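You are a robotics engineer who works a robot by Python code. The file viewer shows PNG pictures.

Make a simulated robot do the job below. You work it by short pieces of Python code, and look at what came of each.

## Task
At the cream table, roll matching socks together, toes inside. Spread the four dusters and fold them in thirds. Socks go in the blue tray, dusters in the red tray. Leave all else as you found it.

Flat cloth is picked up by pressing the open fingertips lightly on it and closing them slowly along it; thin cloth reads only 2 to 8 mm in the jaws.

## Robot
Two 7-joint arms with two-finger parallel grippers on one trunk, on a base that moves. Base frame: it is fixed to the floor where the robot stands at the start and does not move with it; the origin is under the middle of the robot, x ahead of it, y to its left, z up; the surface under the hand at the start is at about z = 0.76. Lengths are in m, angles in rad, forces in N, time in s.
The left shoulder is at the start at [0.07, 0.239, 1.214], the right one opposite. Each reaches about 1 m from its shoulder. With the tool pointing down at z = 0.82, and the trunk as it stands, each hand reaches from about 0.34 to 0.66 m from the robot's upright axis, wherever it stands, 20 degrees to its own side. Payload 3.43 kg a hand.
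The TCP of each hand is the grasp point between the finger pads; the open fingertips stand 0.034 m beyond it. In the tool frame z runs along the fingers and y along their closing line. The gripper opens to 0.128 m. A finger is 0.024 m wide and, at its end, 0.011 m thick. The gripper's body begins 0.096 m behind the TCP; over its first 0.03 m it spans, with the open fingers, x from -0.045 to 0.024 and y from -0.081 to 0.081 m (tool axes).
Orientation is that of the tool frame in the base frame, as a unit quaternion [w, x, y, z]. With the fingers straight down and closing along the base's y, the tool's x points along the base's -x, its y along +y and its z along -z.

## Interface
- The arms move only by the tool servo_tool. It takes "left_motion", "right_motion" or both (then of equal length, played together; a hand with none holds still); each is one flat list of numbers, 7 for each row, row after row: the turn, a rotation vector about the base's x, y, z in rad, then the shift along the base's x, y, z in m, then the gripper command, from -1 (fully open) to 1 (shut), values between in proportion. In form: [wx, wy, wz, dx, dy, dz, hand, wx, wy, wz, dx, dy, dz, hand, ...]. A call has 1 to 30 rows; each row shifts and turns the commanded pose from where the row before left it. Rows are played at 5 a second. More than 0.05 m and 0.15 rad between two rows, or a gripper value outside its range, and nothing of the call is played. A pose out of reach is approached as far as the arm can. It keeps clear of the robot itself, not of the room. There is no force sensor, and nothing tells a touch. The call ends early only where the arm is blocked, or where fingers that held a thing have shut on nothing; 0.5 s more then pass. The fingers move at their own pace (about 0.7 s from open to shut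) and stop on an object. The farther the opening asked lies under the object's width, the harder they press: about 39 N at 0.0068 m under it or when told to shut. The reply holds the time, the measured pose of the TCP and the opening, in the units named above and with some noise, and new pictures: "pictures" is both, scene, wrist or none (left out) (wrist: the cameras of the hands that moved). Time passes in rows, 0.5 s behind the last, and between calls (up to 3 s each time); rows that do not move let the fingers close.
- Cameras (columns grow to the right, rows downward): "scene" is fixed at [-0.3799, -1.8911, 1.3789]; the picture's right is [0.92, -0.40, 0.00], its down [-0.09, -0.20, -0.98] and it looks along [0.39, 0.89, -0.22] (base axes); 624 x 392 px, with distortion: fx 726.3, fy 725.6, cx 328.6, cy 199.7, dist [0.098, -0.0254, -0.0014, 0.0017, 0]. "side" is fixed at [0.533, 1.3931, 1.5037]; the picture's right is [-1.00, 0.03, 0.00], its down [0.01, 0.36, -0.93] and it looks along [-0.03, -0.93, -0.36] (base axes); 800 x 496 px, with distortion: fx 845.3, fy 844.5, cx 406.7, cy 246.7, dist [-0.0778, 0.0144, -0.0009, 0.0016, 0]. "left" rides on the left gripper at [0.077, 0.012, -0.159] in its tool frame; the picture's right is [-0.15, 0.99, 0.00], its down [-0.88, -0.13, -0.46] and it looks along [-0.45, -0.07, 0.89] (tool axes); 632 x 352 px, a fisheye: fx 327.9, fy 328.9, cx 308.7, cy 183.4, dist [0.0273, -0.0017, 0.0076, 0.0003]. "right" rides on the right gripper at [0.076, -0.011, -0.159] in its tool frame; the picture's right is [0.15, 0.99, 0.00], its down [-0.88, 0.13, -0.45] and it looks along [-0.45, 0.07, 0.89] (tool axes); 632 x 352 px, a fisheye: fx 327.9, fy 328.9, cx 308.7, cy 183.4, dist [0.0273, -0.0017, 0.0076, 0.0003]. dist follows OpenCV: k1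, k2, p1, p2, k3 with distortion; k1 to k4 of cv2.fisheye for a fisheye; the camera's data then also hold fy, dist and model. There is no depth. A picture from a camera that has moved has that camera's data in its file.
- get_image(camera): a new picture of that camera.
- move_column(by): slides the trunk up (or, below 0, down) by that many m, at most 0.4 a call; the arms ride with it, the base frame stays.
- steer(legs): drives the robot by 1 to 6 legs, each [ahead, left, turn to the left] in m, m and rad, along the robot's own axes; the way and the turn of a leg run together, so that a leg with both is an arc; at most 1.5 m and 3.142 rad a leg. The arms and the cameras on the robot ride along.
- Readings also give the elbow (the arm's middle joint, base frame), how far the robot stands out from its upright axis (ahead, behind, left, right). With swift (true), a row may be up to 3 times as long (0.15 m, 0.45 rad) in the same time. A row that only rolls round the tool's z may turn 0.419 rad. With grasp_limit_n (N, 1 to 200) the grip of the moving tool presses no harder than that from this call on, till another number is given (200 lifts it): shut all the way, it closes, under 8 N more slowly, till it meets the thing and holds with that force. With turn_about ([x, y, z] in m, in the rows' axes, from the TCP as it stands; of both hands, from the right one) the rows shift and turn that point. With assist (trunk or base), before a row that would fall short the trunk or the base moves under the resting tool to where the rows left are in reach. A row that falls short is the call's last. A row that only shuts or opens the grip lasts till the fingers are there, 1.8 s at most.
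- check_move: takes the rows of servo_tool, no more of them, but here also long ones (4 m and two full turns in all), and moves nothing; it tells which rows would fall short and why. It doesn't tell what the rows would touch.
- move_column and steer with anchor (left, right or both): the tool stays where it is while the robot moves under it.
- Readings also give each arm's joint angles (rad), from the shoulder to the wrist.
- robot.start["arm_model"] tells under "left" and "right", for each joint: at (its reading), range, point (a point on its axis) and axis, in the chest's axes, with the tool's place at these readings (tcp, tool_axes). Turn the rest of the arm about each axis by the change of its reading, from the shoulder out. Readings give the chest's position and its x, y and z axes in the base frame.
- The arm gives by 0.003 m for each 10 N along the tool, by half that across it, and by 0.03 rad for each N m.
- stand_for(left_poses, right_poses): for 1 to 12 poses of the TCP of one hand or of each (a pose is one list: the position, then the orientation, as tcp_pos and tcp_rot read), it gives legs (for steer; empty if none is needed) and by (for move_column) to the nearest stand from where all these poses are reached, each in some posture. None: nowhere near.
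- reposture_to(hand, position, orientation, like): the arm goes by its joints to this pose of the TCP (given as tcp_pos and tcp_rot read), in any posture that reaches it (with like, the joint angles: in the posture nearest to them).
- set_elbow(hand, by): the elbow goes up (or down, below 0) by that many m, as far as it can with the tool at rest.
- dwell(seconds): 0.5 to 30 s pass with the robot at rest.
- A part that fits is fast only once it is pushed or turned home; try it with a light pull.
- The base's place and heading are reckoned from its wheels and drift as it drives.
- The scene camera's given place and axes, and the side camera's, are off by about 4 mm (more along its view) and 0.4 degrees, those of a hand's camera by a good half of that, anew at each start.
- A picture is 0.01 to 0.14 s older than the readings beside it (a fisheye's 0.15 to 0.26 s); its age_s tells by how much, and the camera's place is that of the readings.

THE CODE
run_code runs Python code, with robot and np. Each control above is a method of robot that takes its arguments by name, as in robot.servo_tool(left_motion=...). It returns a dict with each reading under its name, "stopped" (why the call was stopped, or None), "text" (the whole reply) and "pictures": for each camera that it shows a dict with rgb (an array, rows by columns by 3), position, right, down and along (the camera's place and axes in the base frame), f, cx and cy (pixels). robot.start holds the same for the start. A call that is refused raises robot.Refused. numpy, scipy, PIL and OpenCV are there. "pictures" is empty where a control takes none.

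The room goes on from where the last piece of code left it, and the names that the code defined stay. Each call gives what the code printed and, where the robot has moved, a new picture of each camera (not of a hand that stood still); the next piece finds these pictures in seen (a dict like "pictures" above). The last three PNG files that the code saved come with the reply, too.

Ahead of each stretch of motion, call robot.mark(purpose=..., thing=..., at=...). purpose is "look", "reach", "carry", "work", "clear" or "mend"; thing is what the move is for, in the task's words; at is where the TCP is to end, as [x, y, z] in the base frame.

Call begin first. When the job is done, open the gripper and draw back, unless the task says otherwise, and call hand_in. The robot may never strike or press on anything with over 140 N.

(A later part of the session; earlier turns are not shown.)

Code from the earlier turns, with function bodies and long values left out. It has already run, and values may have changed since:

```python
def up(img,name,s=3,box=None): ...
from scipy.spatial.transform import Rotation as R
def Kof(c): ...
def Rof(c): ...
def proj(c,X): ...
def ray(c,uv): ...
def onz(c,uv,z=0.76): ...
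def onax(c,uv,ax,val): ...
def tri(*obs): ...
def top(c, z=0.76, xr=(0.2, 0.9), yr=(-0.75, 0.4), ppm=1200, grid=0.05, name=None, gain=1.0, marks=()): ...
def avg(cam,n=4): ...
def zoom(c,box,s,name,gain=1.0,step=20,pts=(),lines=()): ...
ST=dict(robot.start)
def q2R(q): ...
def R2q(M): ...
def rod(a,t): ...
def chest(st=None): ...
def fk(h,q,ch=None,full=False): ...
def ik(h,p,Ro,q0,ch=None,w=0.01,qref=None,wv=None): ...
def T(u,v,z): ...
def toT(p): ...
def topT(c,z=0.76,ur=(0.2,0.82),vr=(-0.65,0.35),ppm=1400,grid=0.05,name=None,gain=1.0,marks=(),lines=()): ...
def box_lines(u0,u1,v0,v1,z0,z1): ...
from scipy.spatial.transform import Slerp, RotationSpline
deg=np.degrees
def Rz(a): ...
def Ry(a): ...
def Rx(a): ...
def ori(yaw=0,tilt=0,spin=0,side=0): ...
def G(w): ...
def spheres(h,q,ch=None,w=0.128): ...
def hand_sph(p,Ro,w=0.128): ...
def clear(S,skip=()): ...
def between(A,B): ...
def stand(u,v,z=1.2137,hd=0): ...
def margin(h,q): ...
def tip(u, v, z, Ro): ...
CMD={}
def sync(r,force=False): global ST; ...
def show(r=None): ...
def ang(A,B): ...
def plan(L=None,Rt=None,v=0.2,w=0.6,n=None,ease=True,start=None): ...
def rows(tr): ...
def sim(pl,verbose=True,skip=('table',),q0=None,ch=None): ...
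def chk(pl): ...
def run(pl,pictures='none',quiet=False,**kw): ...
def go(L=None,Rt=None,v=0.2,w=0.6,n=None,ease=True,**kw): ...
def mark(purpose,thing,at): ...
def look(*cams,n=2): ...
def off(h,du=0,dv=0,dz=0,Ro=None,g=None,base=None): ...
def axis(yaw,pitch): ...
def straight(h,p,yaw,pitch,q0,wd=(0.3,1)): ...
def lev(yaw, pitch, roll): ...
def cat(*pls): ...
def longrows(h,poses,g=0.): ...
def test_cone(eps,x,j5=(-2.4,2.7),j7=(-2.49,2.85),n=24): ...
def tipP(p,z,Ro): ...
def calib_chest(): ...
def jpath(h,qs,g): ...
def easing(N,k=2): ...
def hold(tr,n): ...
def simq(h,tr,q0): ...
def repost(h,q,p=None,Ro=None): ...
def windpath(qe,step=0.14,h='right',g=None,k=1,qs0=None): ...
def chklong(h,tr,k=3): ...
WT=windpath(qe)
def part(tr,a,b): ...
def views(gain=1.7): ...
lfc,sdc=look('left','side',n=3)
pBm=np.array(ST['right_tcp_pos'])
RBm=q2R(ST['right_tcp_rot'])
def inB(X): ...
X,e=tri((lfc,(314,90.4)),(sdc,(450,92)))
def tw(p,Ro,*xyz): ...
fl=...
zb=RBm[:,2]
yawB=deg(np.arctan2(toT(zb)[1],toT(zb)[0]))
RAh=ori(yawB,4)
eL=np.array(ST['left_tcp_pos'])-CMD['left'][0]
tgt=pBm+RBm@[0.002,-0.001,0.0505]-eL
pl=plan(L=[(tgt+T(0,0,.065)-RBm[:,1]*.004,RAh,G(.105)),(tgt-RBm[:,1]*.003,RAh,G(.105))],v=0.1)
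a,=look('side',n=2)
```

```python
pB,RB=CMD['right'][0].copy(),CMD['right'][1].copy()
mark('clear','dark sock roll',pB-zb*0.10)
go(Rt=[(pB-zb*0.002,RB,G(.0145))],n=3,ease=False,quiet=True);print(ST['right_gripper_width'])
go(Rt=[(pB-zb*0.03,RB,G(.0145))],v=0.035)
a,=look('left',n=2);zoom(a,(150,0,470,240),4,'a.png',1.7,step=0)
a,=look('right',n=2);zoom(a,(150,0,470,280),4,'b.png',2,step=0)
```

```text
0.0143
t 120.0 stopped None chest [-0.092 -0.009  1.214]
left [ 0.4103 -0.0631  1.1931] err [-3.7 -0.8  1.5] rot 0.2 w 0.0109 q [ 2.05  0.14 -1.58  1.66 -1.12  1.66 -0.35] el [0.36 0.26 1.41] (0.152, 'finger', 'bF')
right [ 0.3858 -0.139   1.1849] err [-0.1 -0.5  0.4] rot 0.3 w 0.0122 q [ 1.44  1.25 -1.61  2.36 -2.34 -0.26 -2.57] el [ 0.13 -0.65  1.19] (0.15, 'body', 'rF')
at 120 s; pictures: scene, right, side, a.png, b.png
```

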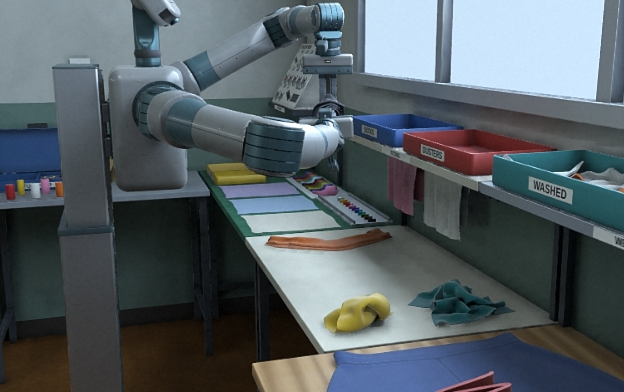

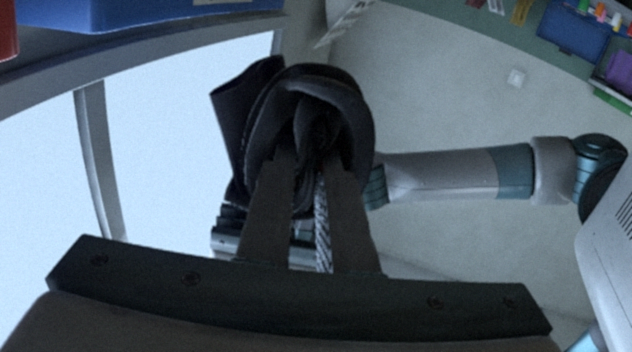

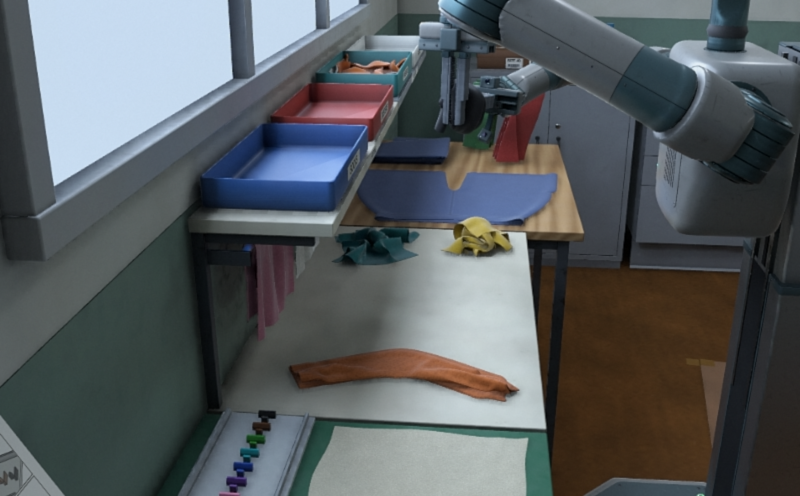

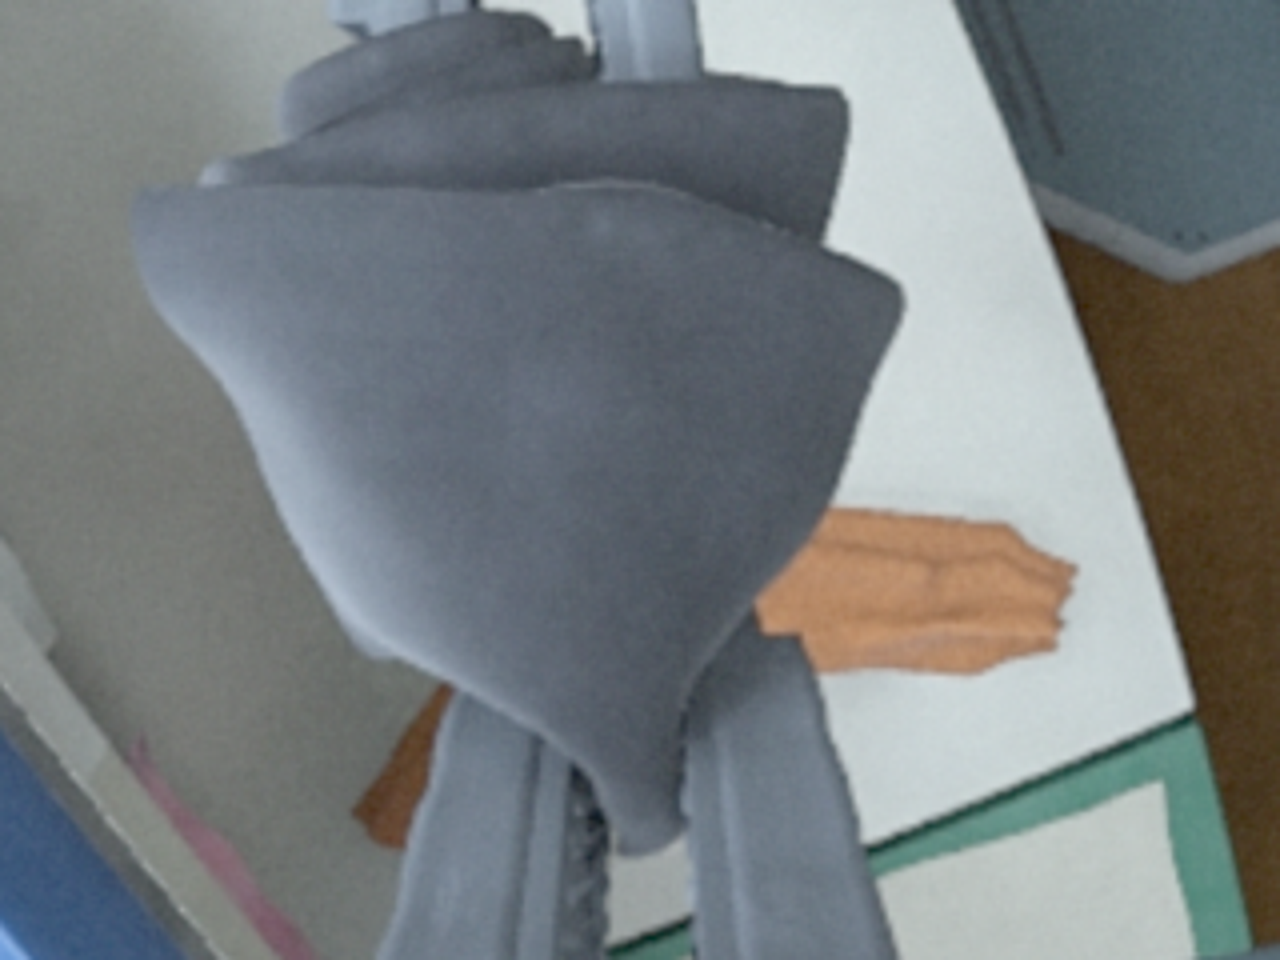

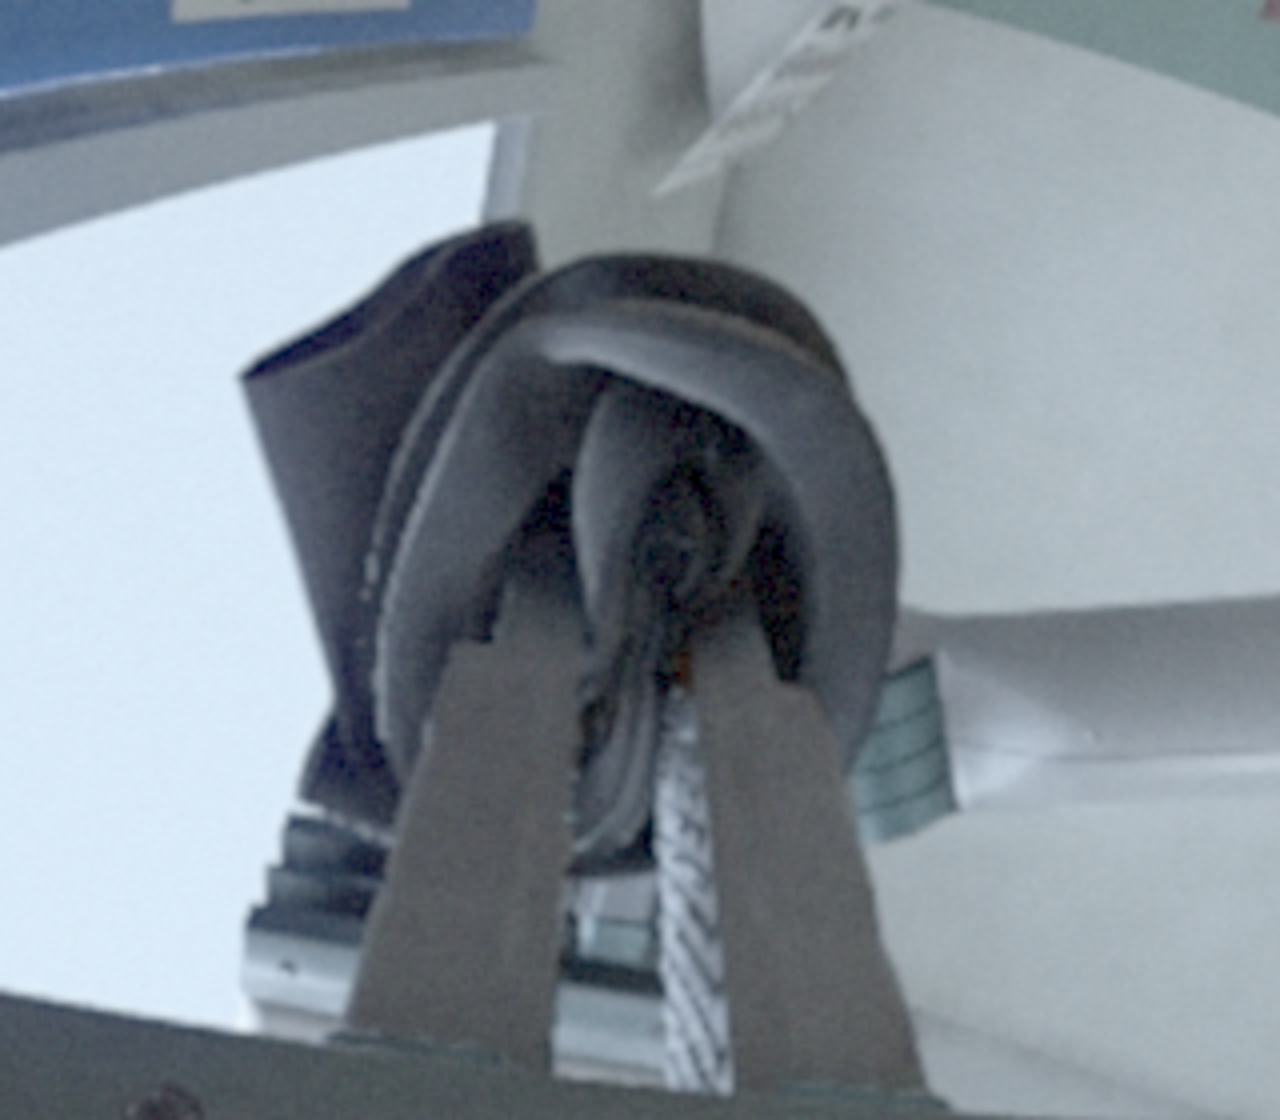

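```python
go(Rt=[(pB-zb*0.105,RB,G(.0145))],v=0.07)
a,=look('left',n=2);zoom(a,(150,0,470,240),4,'a.png',1.7,step=0)
a,=look('right',n=2);zoom(a,(200,0,420,200),6,'b.png',2,step=0)
a,=look('side',n=2);zoom(a,(410,55,530,150),10,'c.png',1.7,step=10)
```

```text
t 122.1 stopped None chest [-0.092 -0.01   1.214]
left [ 0.4109 -0.063   1.1931] err [-3.1 -0.8  1.5] rot 0.3 w 0.0109 q [ 2.05  0.14 -1.58  1.66 -1.13  1.66 -0.36] el [0.36 0.26 1.41] (0.152, 'finger', 'bF')
right [ 0.3627 -0.2092  1.1747] err [-0.4  0.1  0.1] rot 0.1 w 0.0153 q [ 1.54  1.44 -1.77  2.33 -2.64 -0.46 -2.3 ] el [ 0.06 -0.67  1.2 ] (0.172, 'body', 'rF')
at 123 s; pictures: scene, right, side, a.png, b.png, c.png
```

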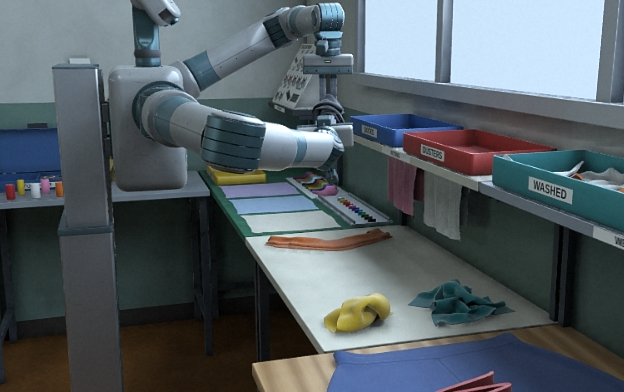

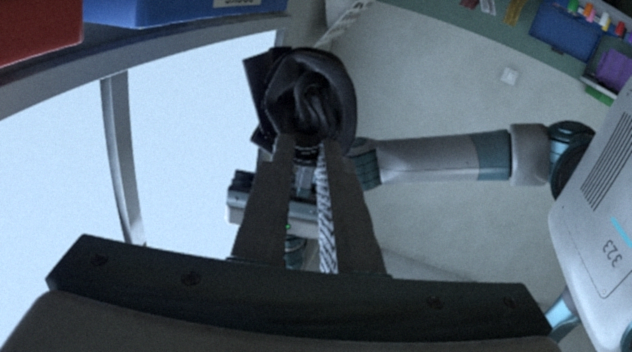

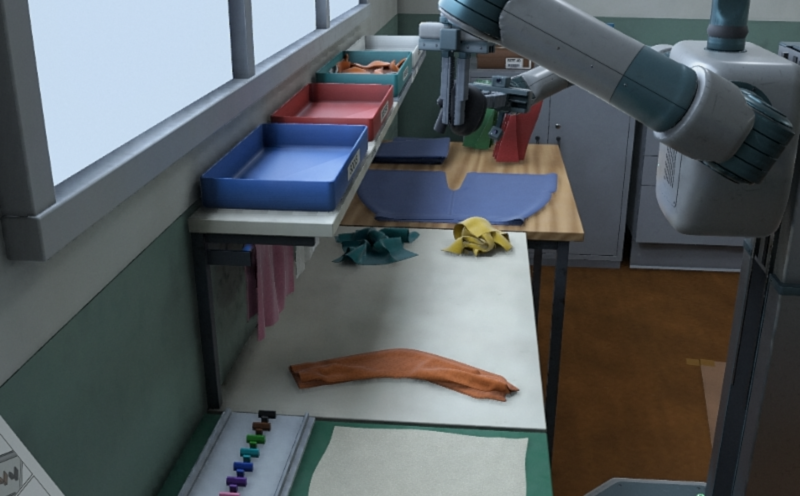

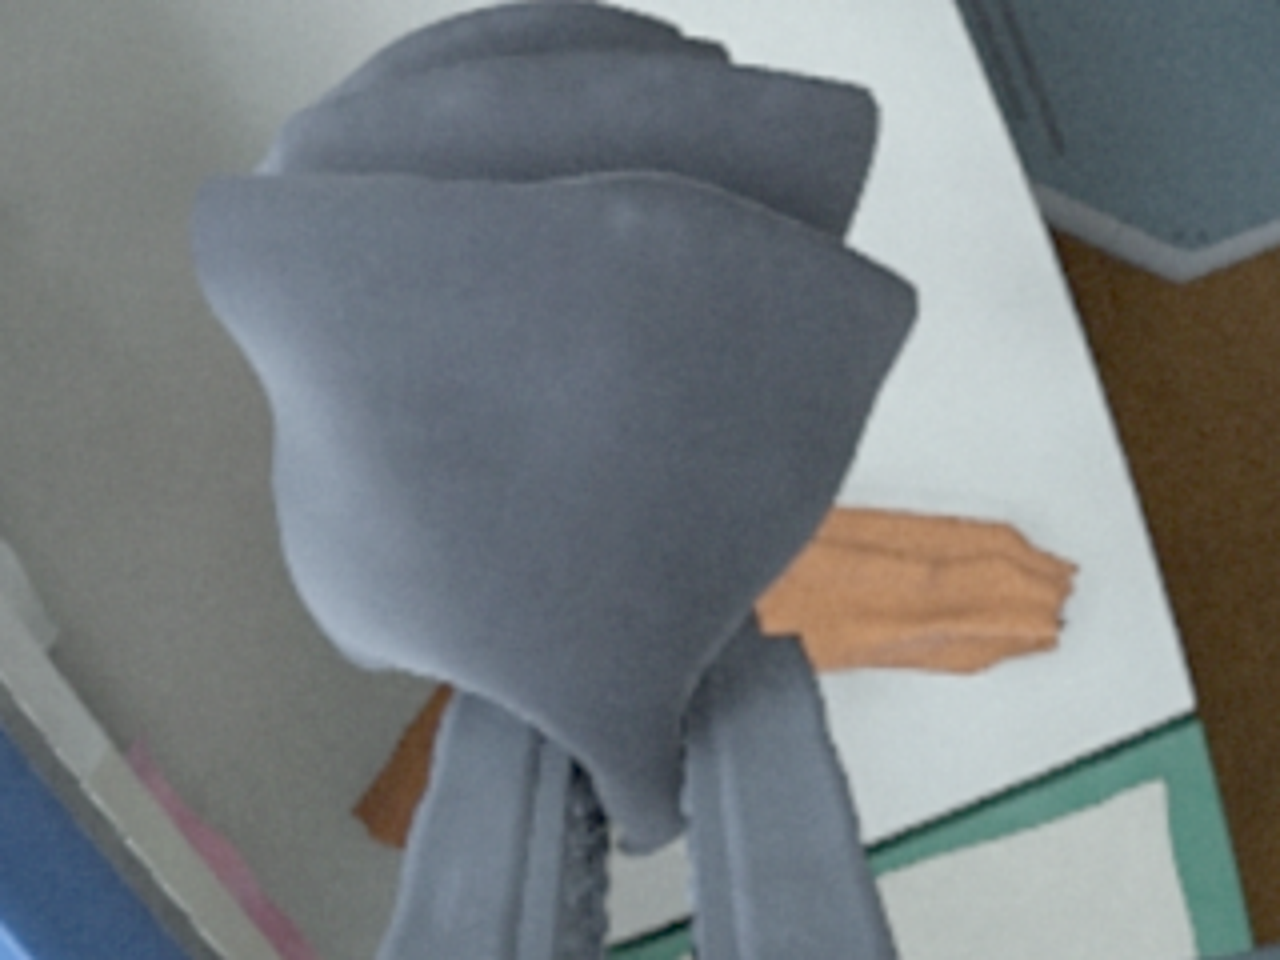

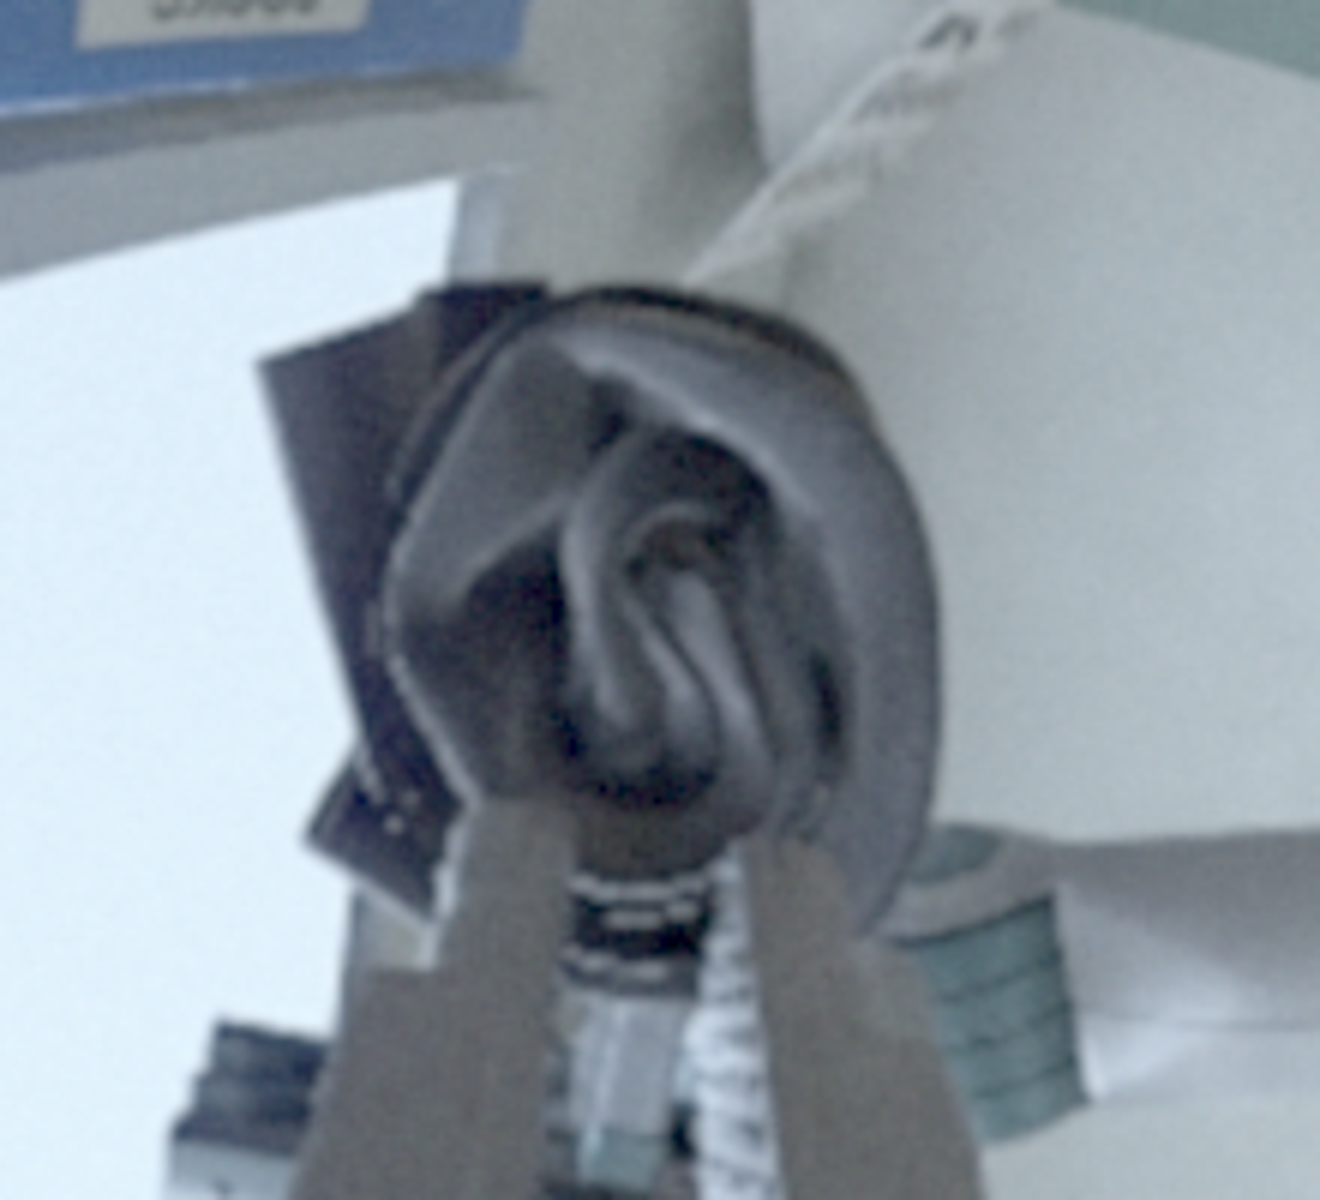

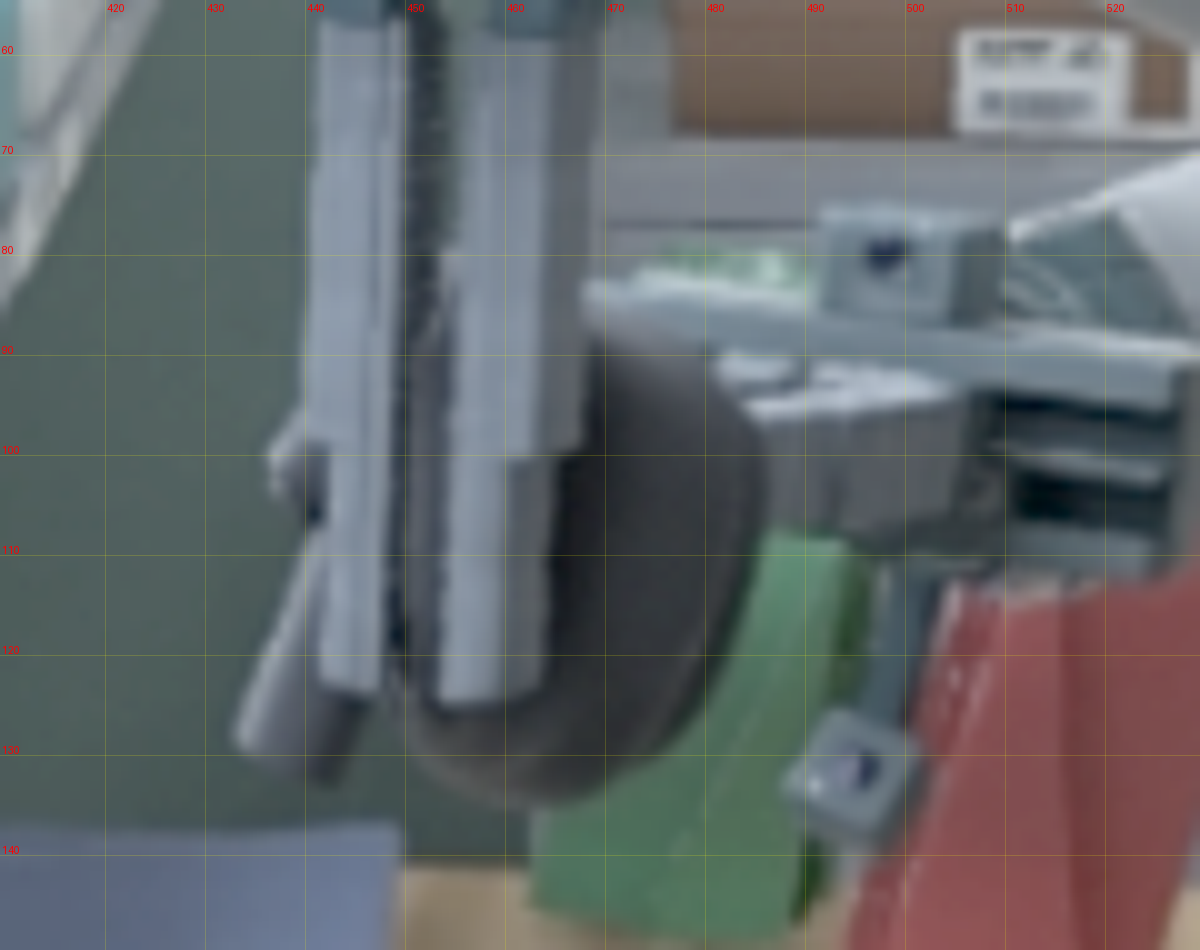

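```python
Rp=ori(0,10,spin=180,side=-33)
sl=Slerp([0,1],R.from_matrix([CMD['left'][1],Rp]))
dst=T(.642,0.0,1.139)
pl=plan(L=[(T(.49,-.04,1.225),sl(.35).as_matrix(),1.),(T(.60,-.015,1.228),sl(.75).as_matrix(),1.),(dst+T(0,-.012,.04),Rp,1.),(dst,Rp,1.)],v=0.16)
q=sim(pl);chk(pl)
```

```text
rows 19 worst {'left': (0.033, 'cam', 'sill', 19)} between (0.139, 'finger', 'finger', 1) {'left': array([ 1.84,  0.41, -1.73,  1.3 , -1.04,  1.05,  0.75])}
every row is in reach
at 123 s; pictures: scene, side
```

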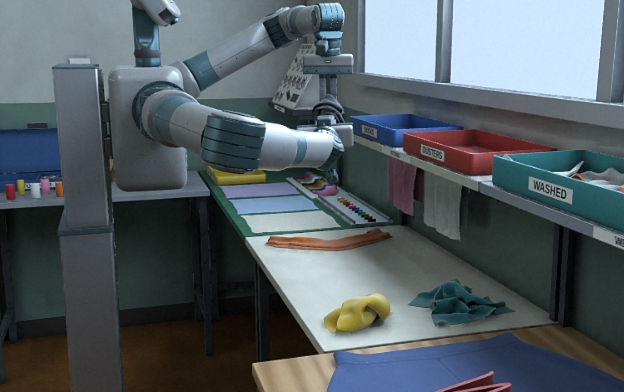

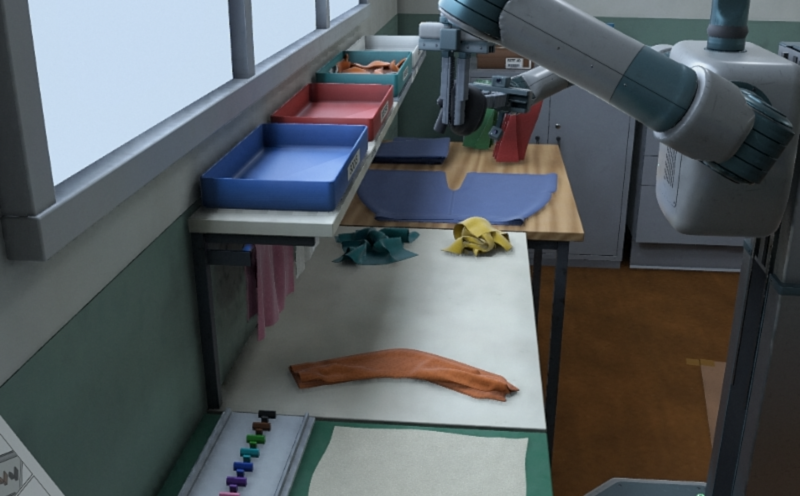

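```python
Rp=ori(0,12,spin=180,side=-33)
sl=Slerp([0,1],R.from_matrix([CMD['left'][1],Rp]))
dst=T(.640,0.005,1.139)
pl=plan(L=[(T(.49,-.04,1.225),sl(.35).as_matrix(),1.),(T(.60,-.015,1.228),sl(.75).as_matrix(),1.),(dst+T(0,-.018,.035),Rp,1.)],v=0.16)
q=sim(pl)
mark('carry','dark sock roll',dst)
run(pl)
a,=look('left',n=2);zoom(a,(130,0,490,260),4,'a.png',1.5,step=0)
a,=look('side',n=2);zoom(a,(240,70,380,200),9,'c.png',1.5,step=10)
a,=look('scene',n=2);zoom(a,(350,60,470,160),10,'b.png',1.5,step=10)
```

```text
rows 17 worst {'left': (0.043, 'cam', 'win', 17)} between (0.139, 'finger', 'finger', 1) {'left': array([ 1.89,  0.39, -1.72,  1.29, -1.05,  1.06,  0.78])}
t 126.5 stopped None chest [-0.092 -0.009  1.214]
left [ 0.6371 -0.0135  1.1761] err [-2.9 -0.5  2.1] rot 0.2 w 0.0096 q [ 1.9   0.4  -1.71  1.32 -1.06  1.06  0.81] el [0.36 0.37 1.34] (0.05, 'finger', 'bF')
right [ 0.3627 -0.209   1.1748] err [-0.4  0.2  0.2] rot 0.2 w 0.0153 q [ 1.54  1.44 -1.77  2.33 -2.64 -0.47 -2.3 ] el [ 0.05 -0.67  1.2 ] (0.172, 'body', 'rF')
at 131 s; pictures: scene, left, side, a.png, c.png, b.png
```

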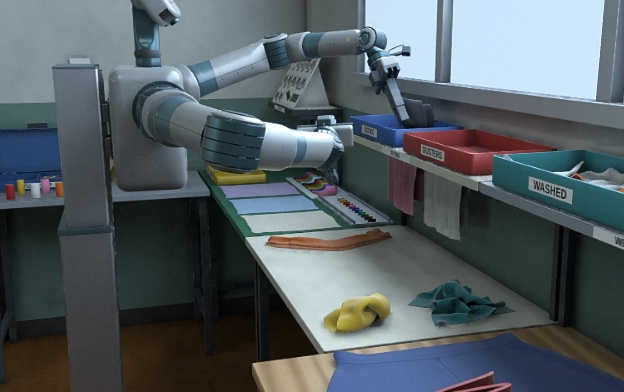

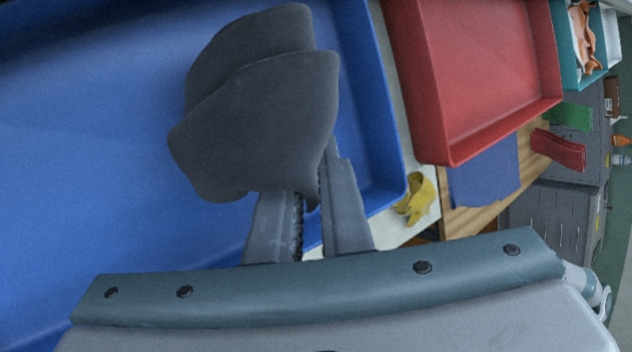

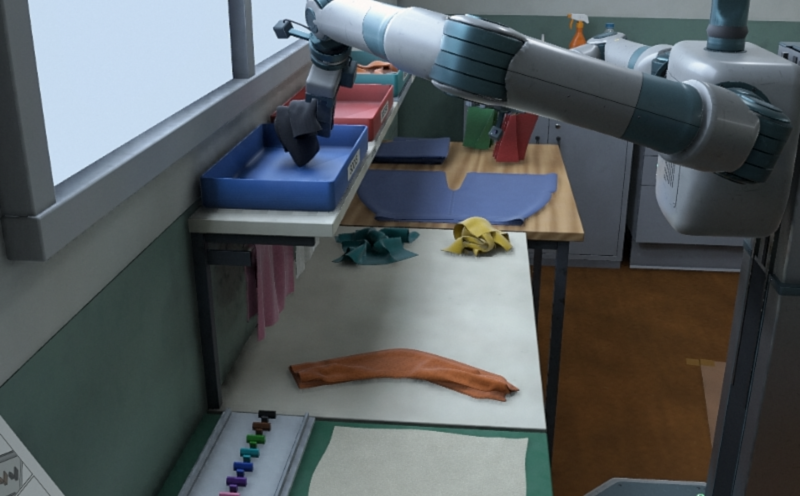

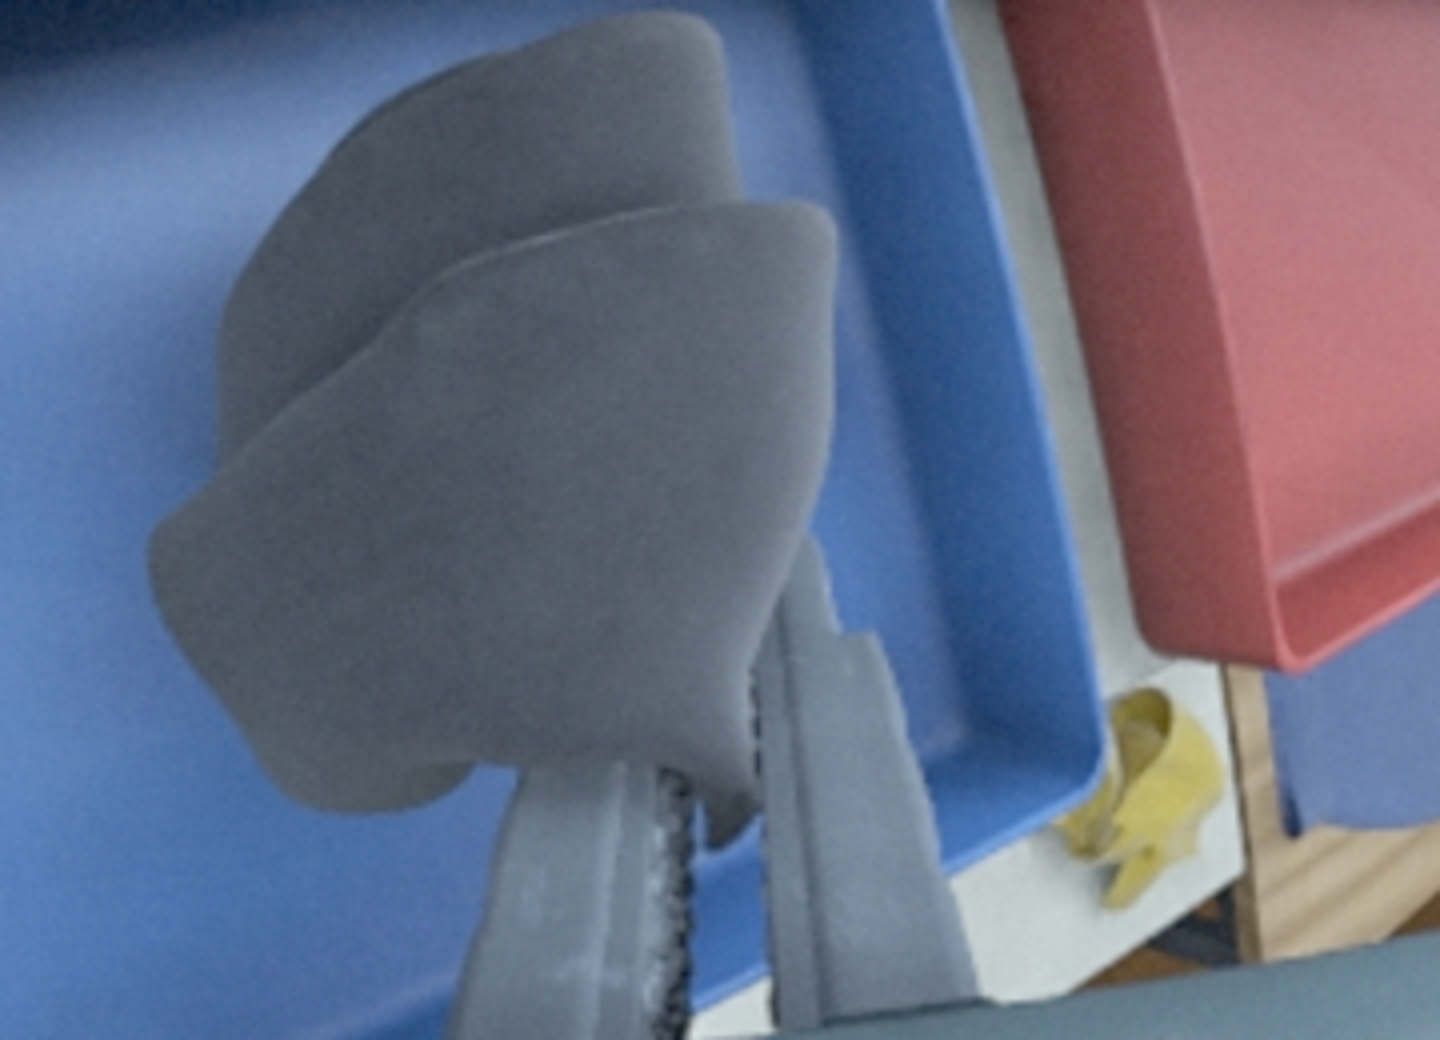

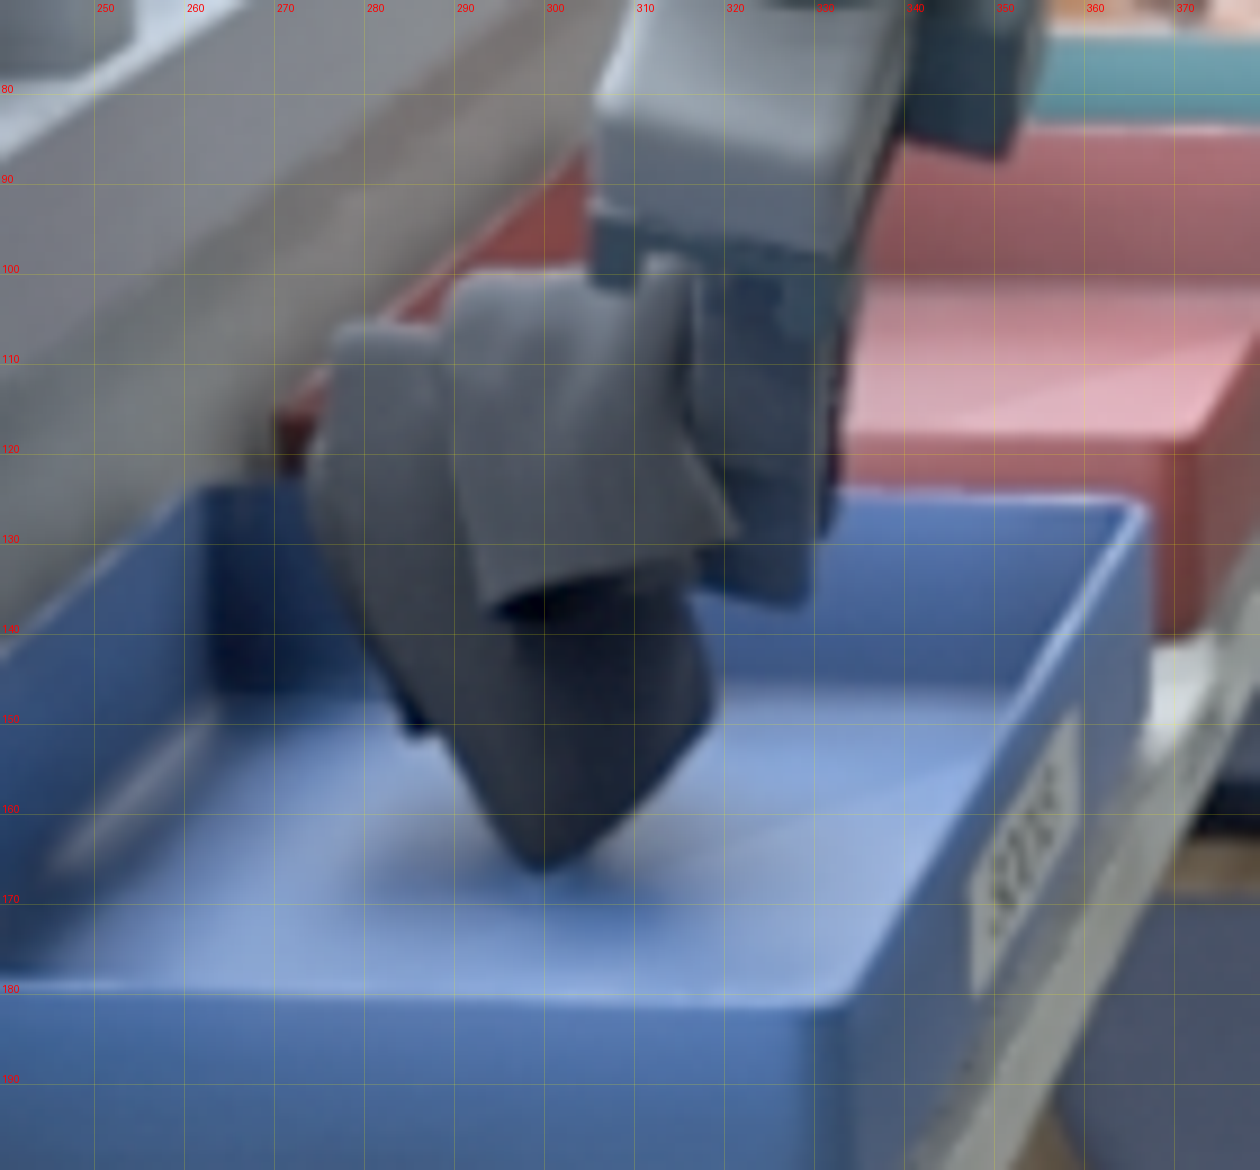

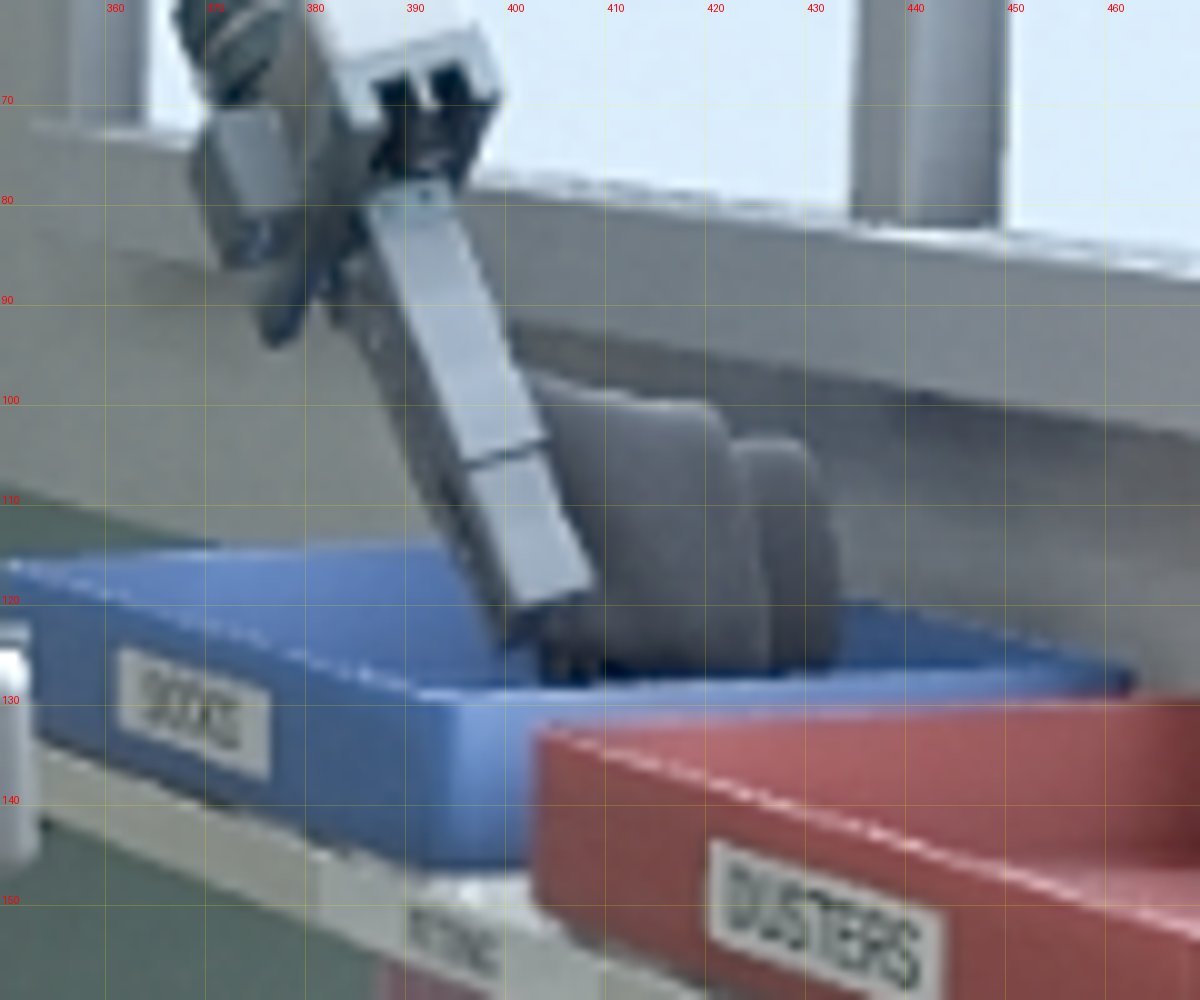

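```python
dst=T(.640,0.028,1.137)
go(L=[(T(.64,-.008,1.162),Rp,1.),(T(.64,.012,1.146),Rp,1.),(dst,Rp,1.)],v=0.06,quiet=True)
a,=look('side',n=2);zoom(a,(240,70,380,200),8,'c.png',1.5,step=0)
mark('clear','dark sock roll',T(.56,.08,1.25))
go(L=[(dst+T(0,0.006,.004),Rp,G(.03)),(dst+T(-.008,0.010,.009),Rp,G(.042)),(dst+T(-.03,.014,.014),Rp,G(.042))],n=7,ease=False,quiet=True)
go(L=[(dst+T(-.035,.03,.06),Rp,G(.045)),(T(.575,.07,1.225),Rp,G(.048))],v=0.12)
a,=look('left',n=2);zoom(a,(130,0,490,260),4,'a.png',1.5,step=0)
a,=look('side',n=2);zoom(a,(240,90,380,200),9,'b.png',1.5,step=0)
```

```text
t 141.6 stopped None chest [-0.092 -0.008  1.214]
left [0.572  0.0697 1.2266] err [-3.  -0.3  1.6] rot 0.3 w 0.0476 q [ 2.02  0.62 -1.71  1.57 -1.02  1.12  0.86] el [0.31 0.45 1.37] (0.062, 'finger', 'bF')
right [ 0.363  -0.2088  1.1748] err [-0.1  0.5  0.2] rot 0.2 w 0.0153 q [ 1.55  1.44 -1.77  2.33 -2.64 -0.47 -2.3 ] el [ 0.05 -0.67  1.2 ] (0.171, 'body', 'rF')
at 142 s; pictures: scene, left, side, c.png, a.png, b.png
```

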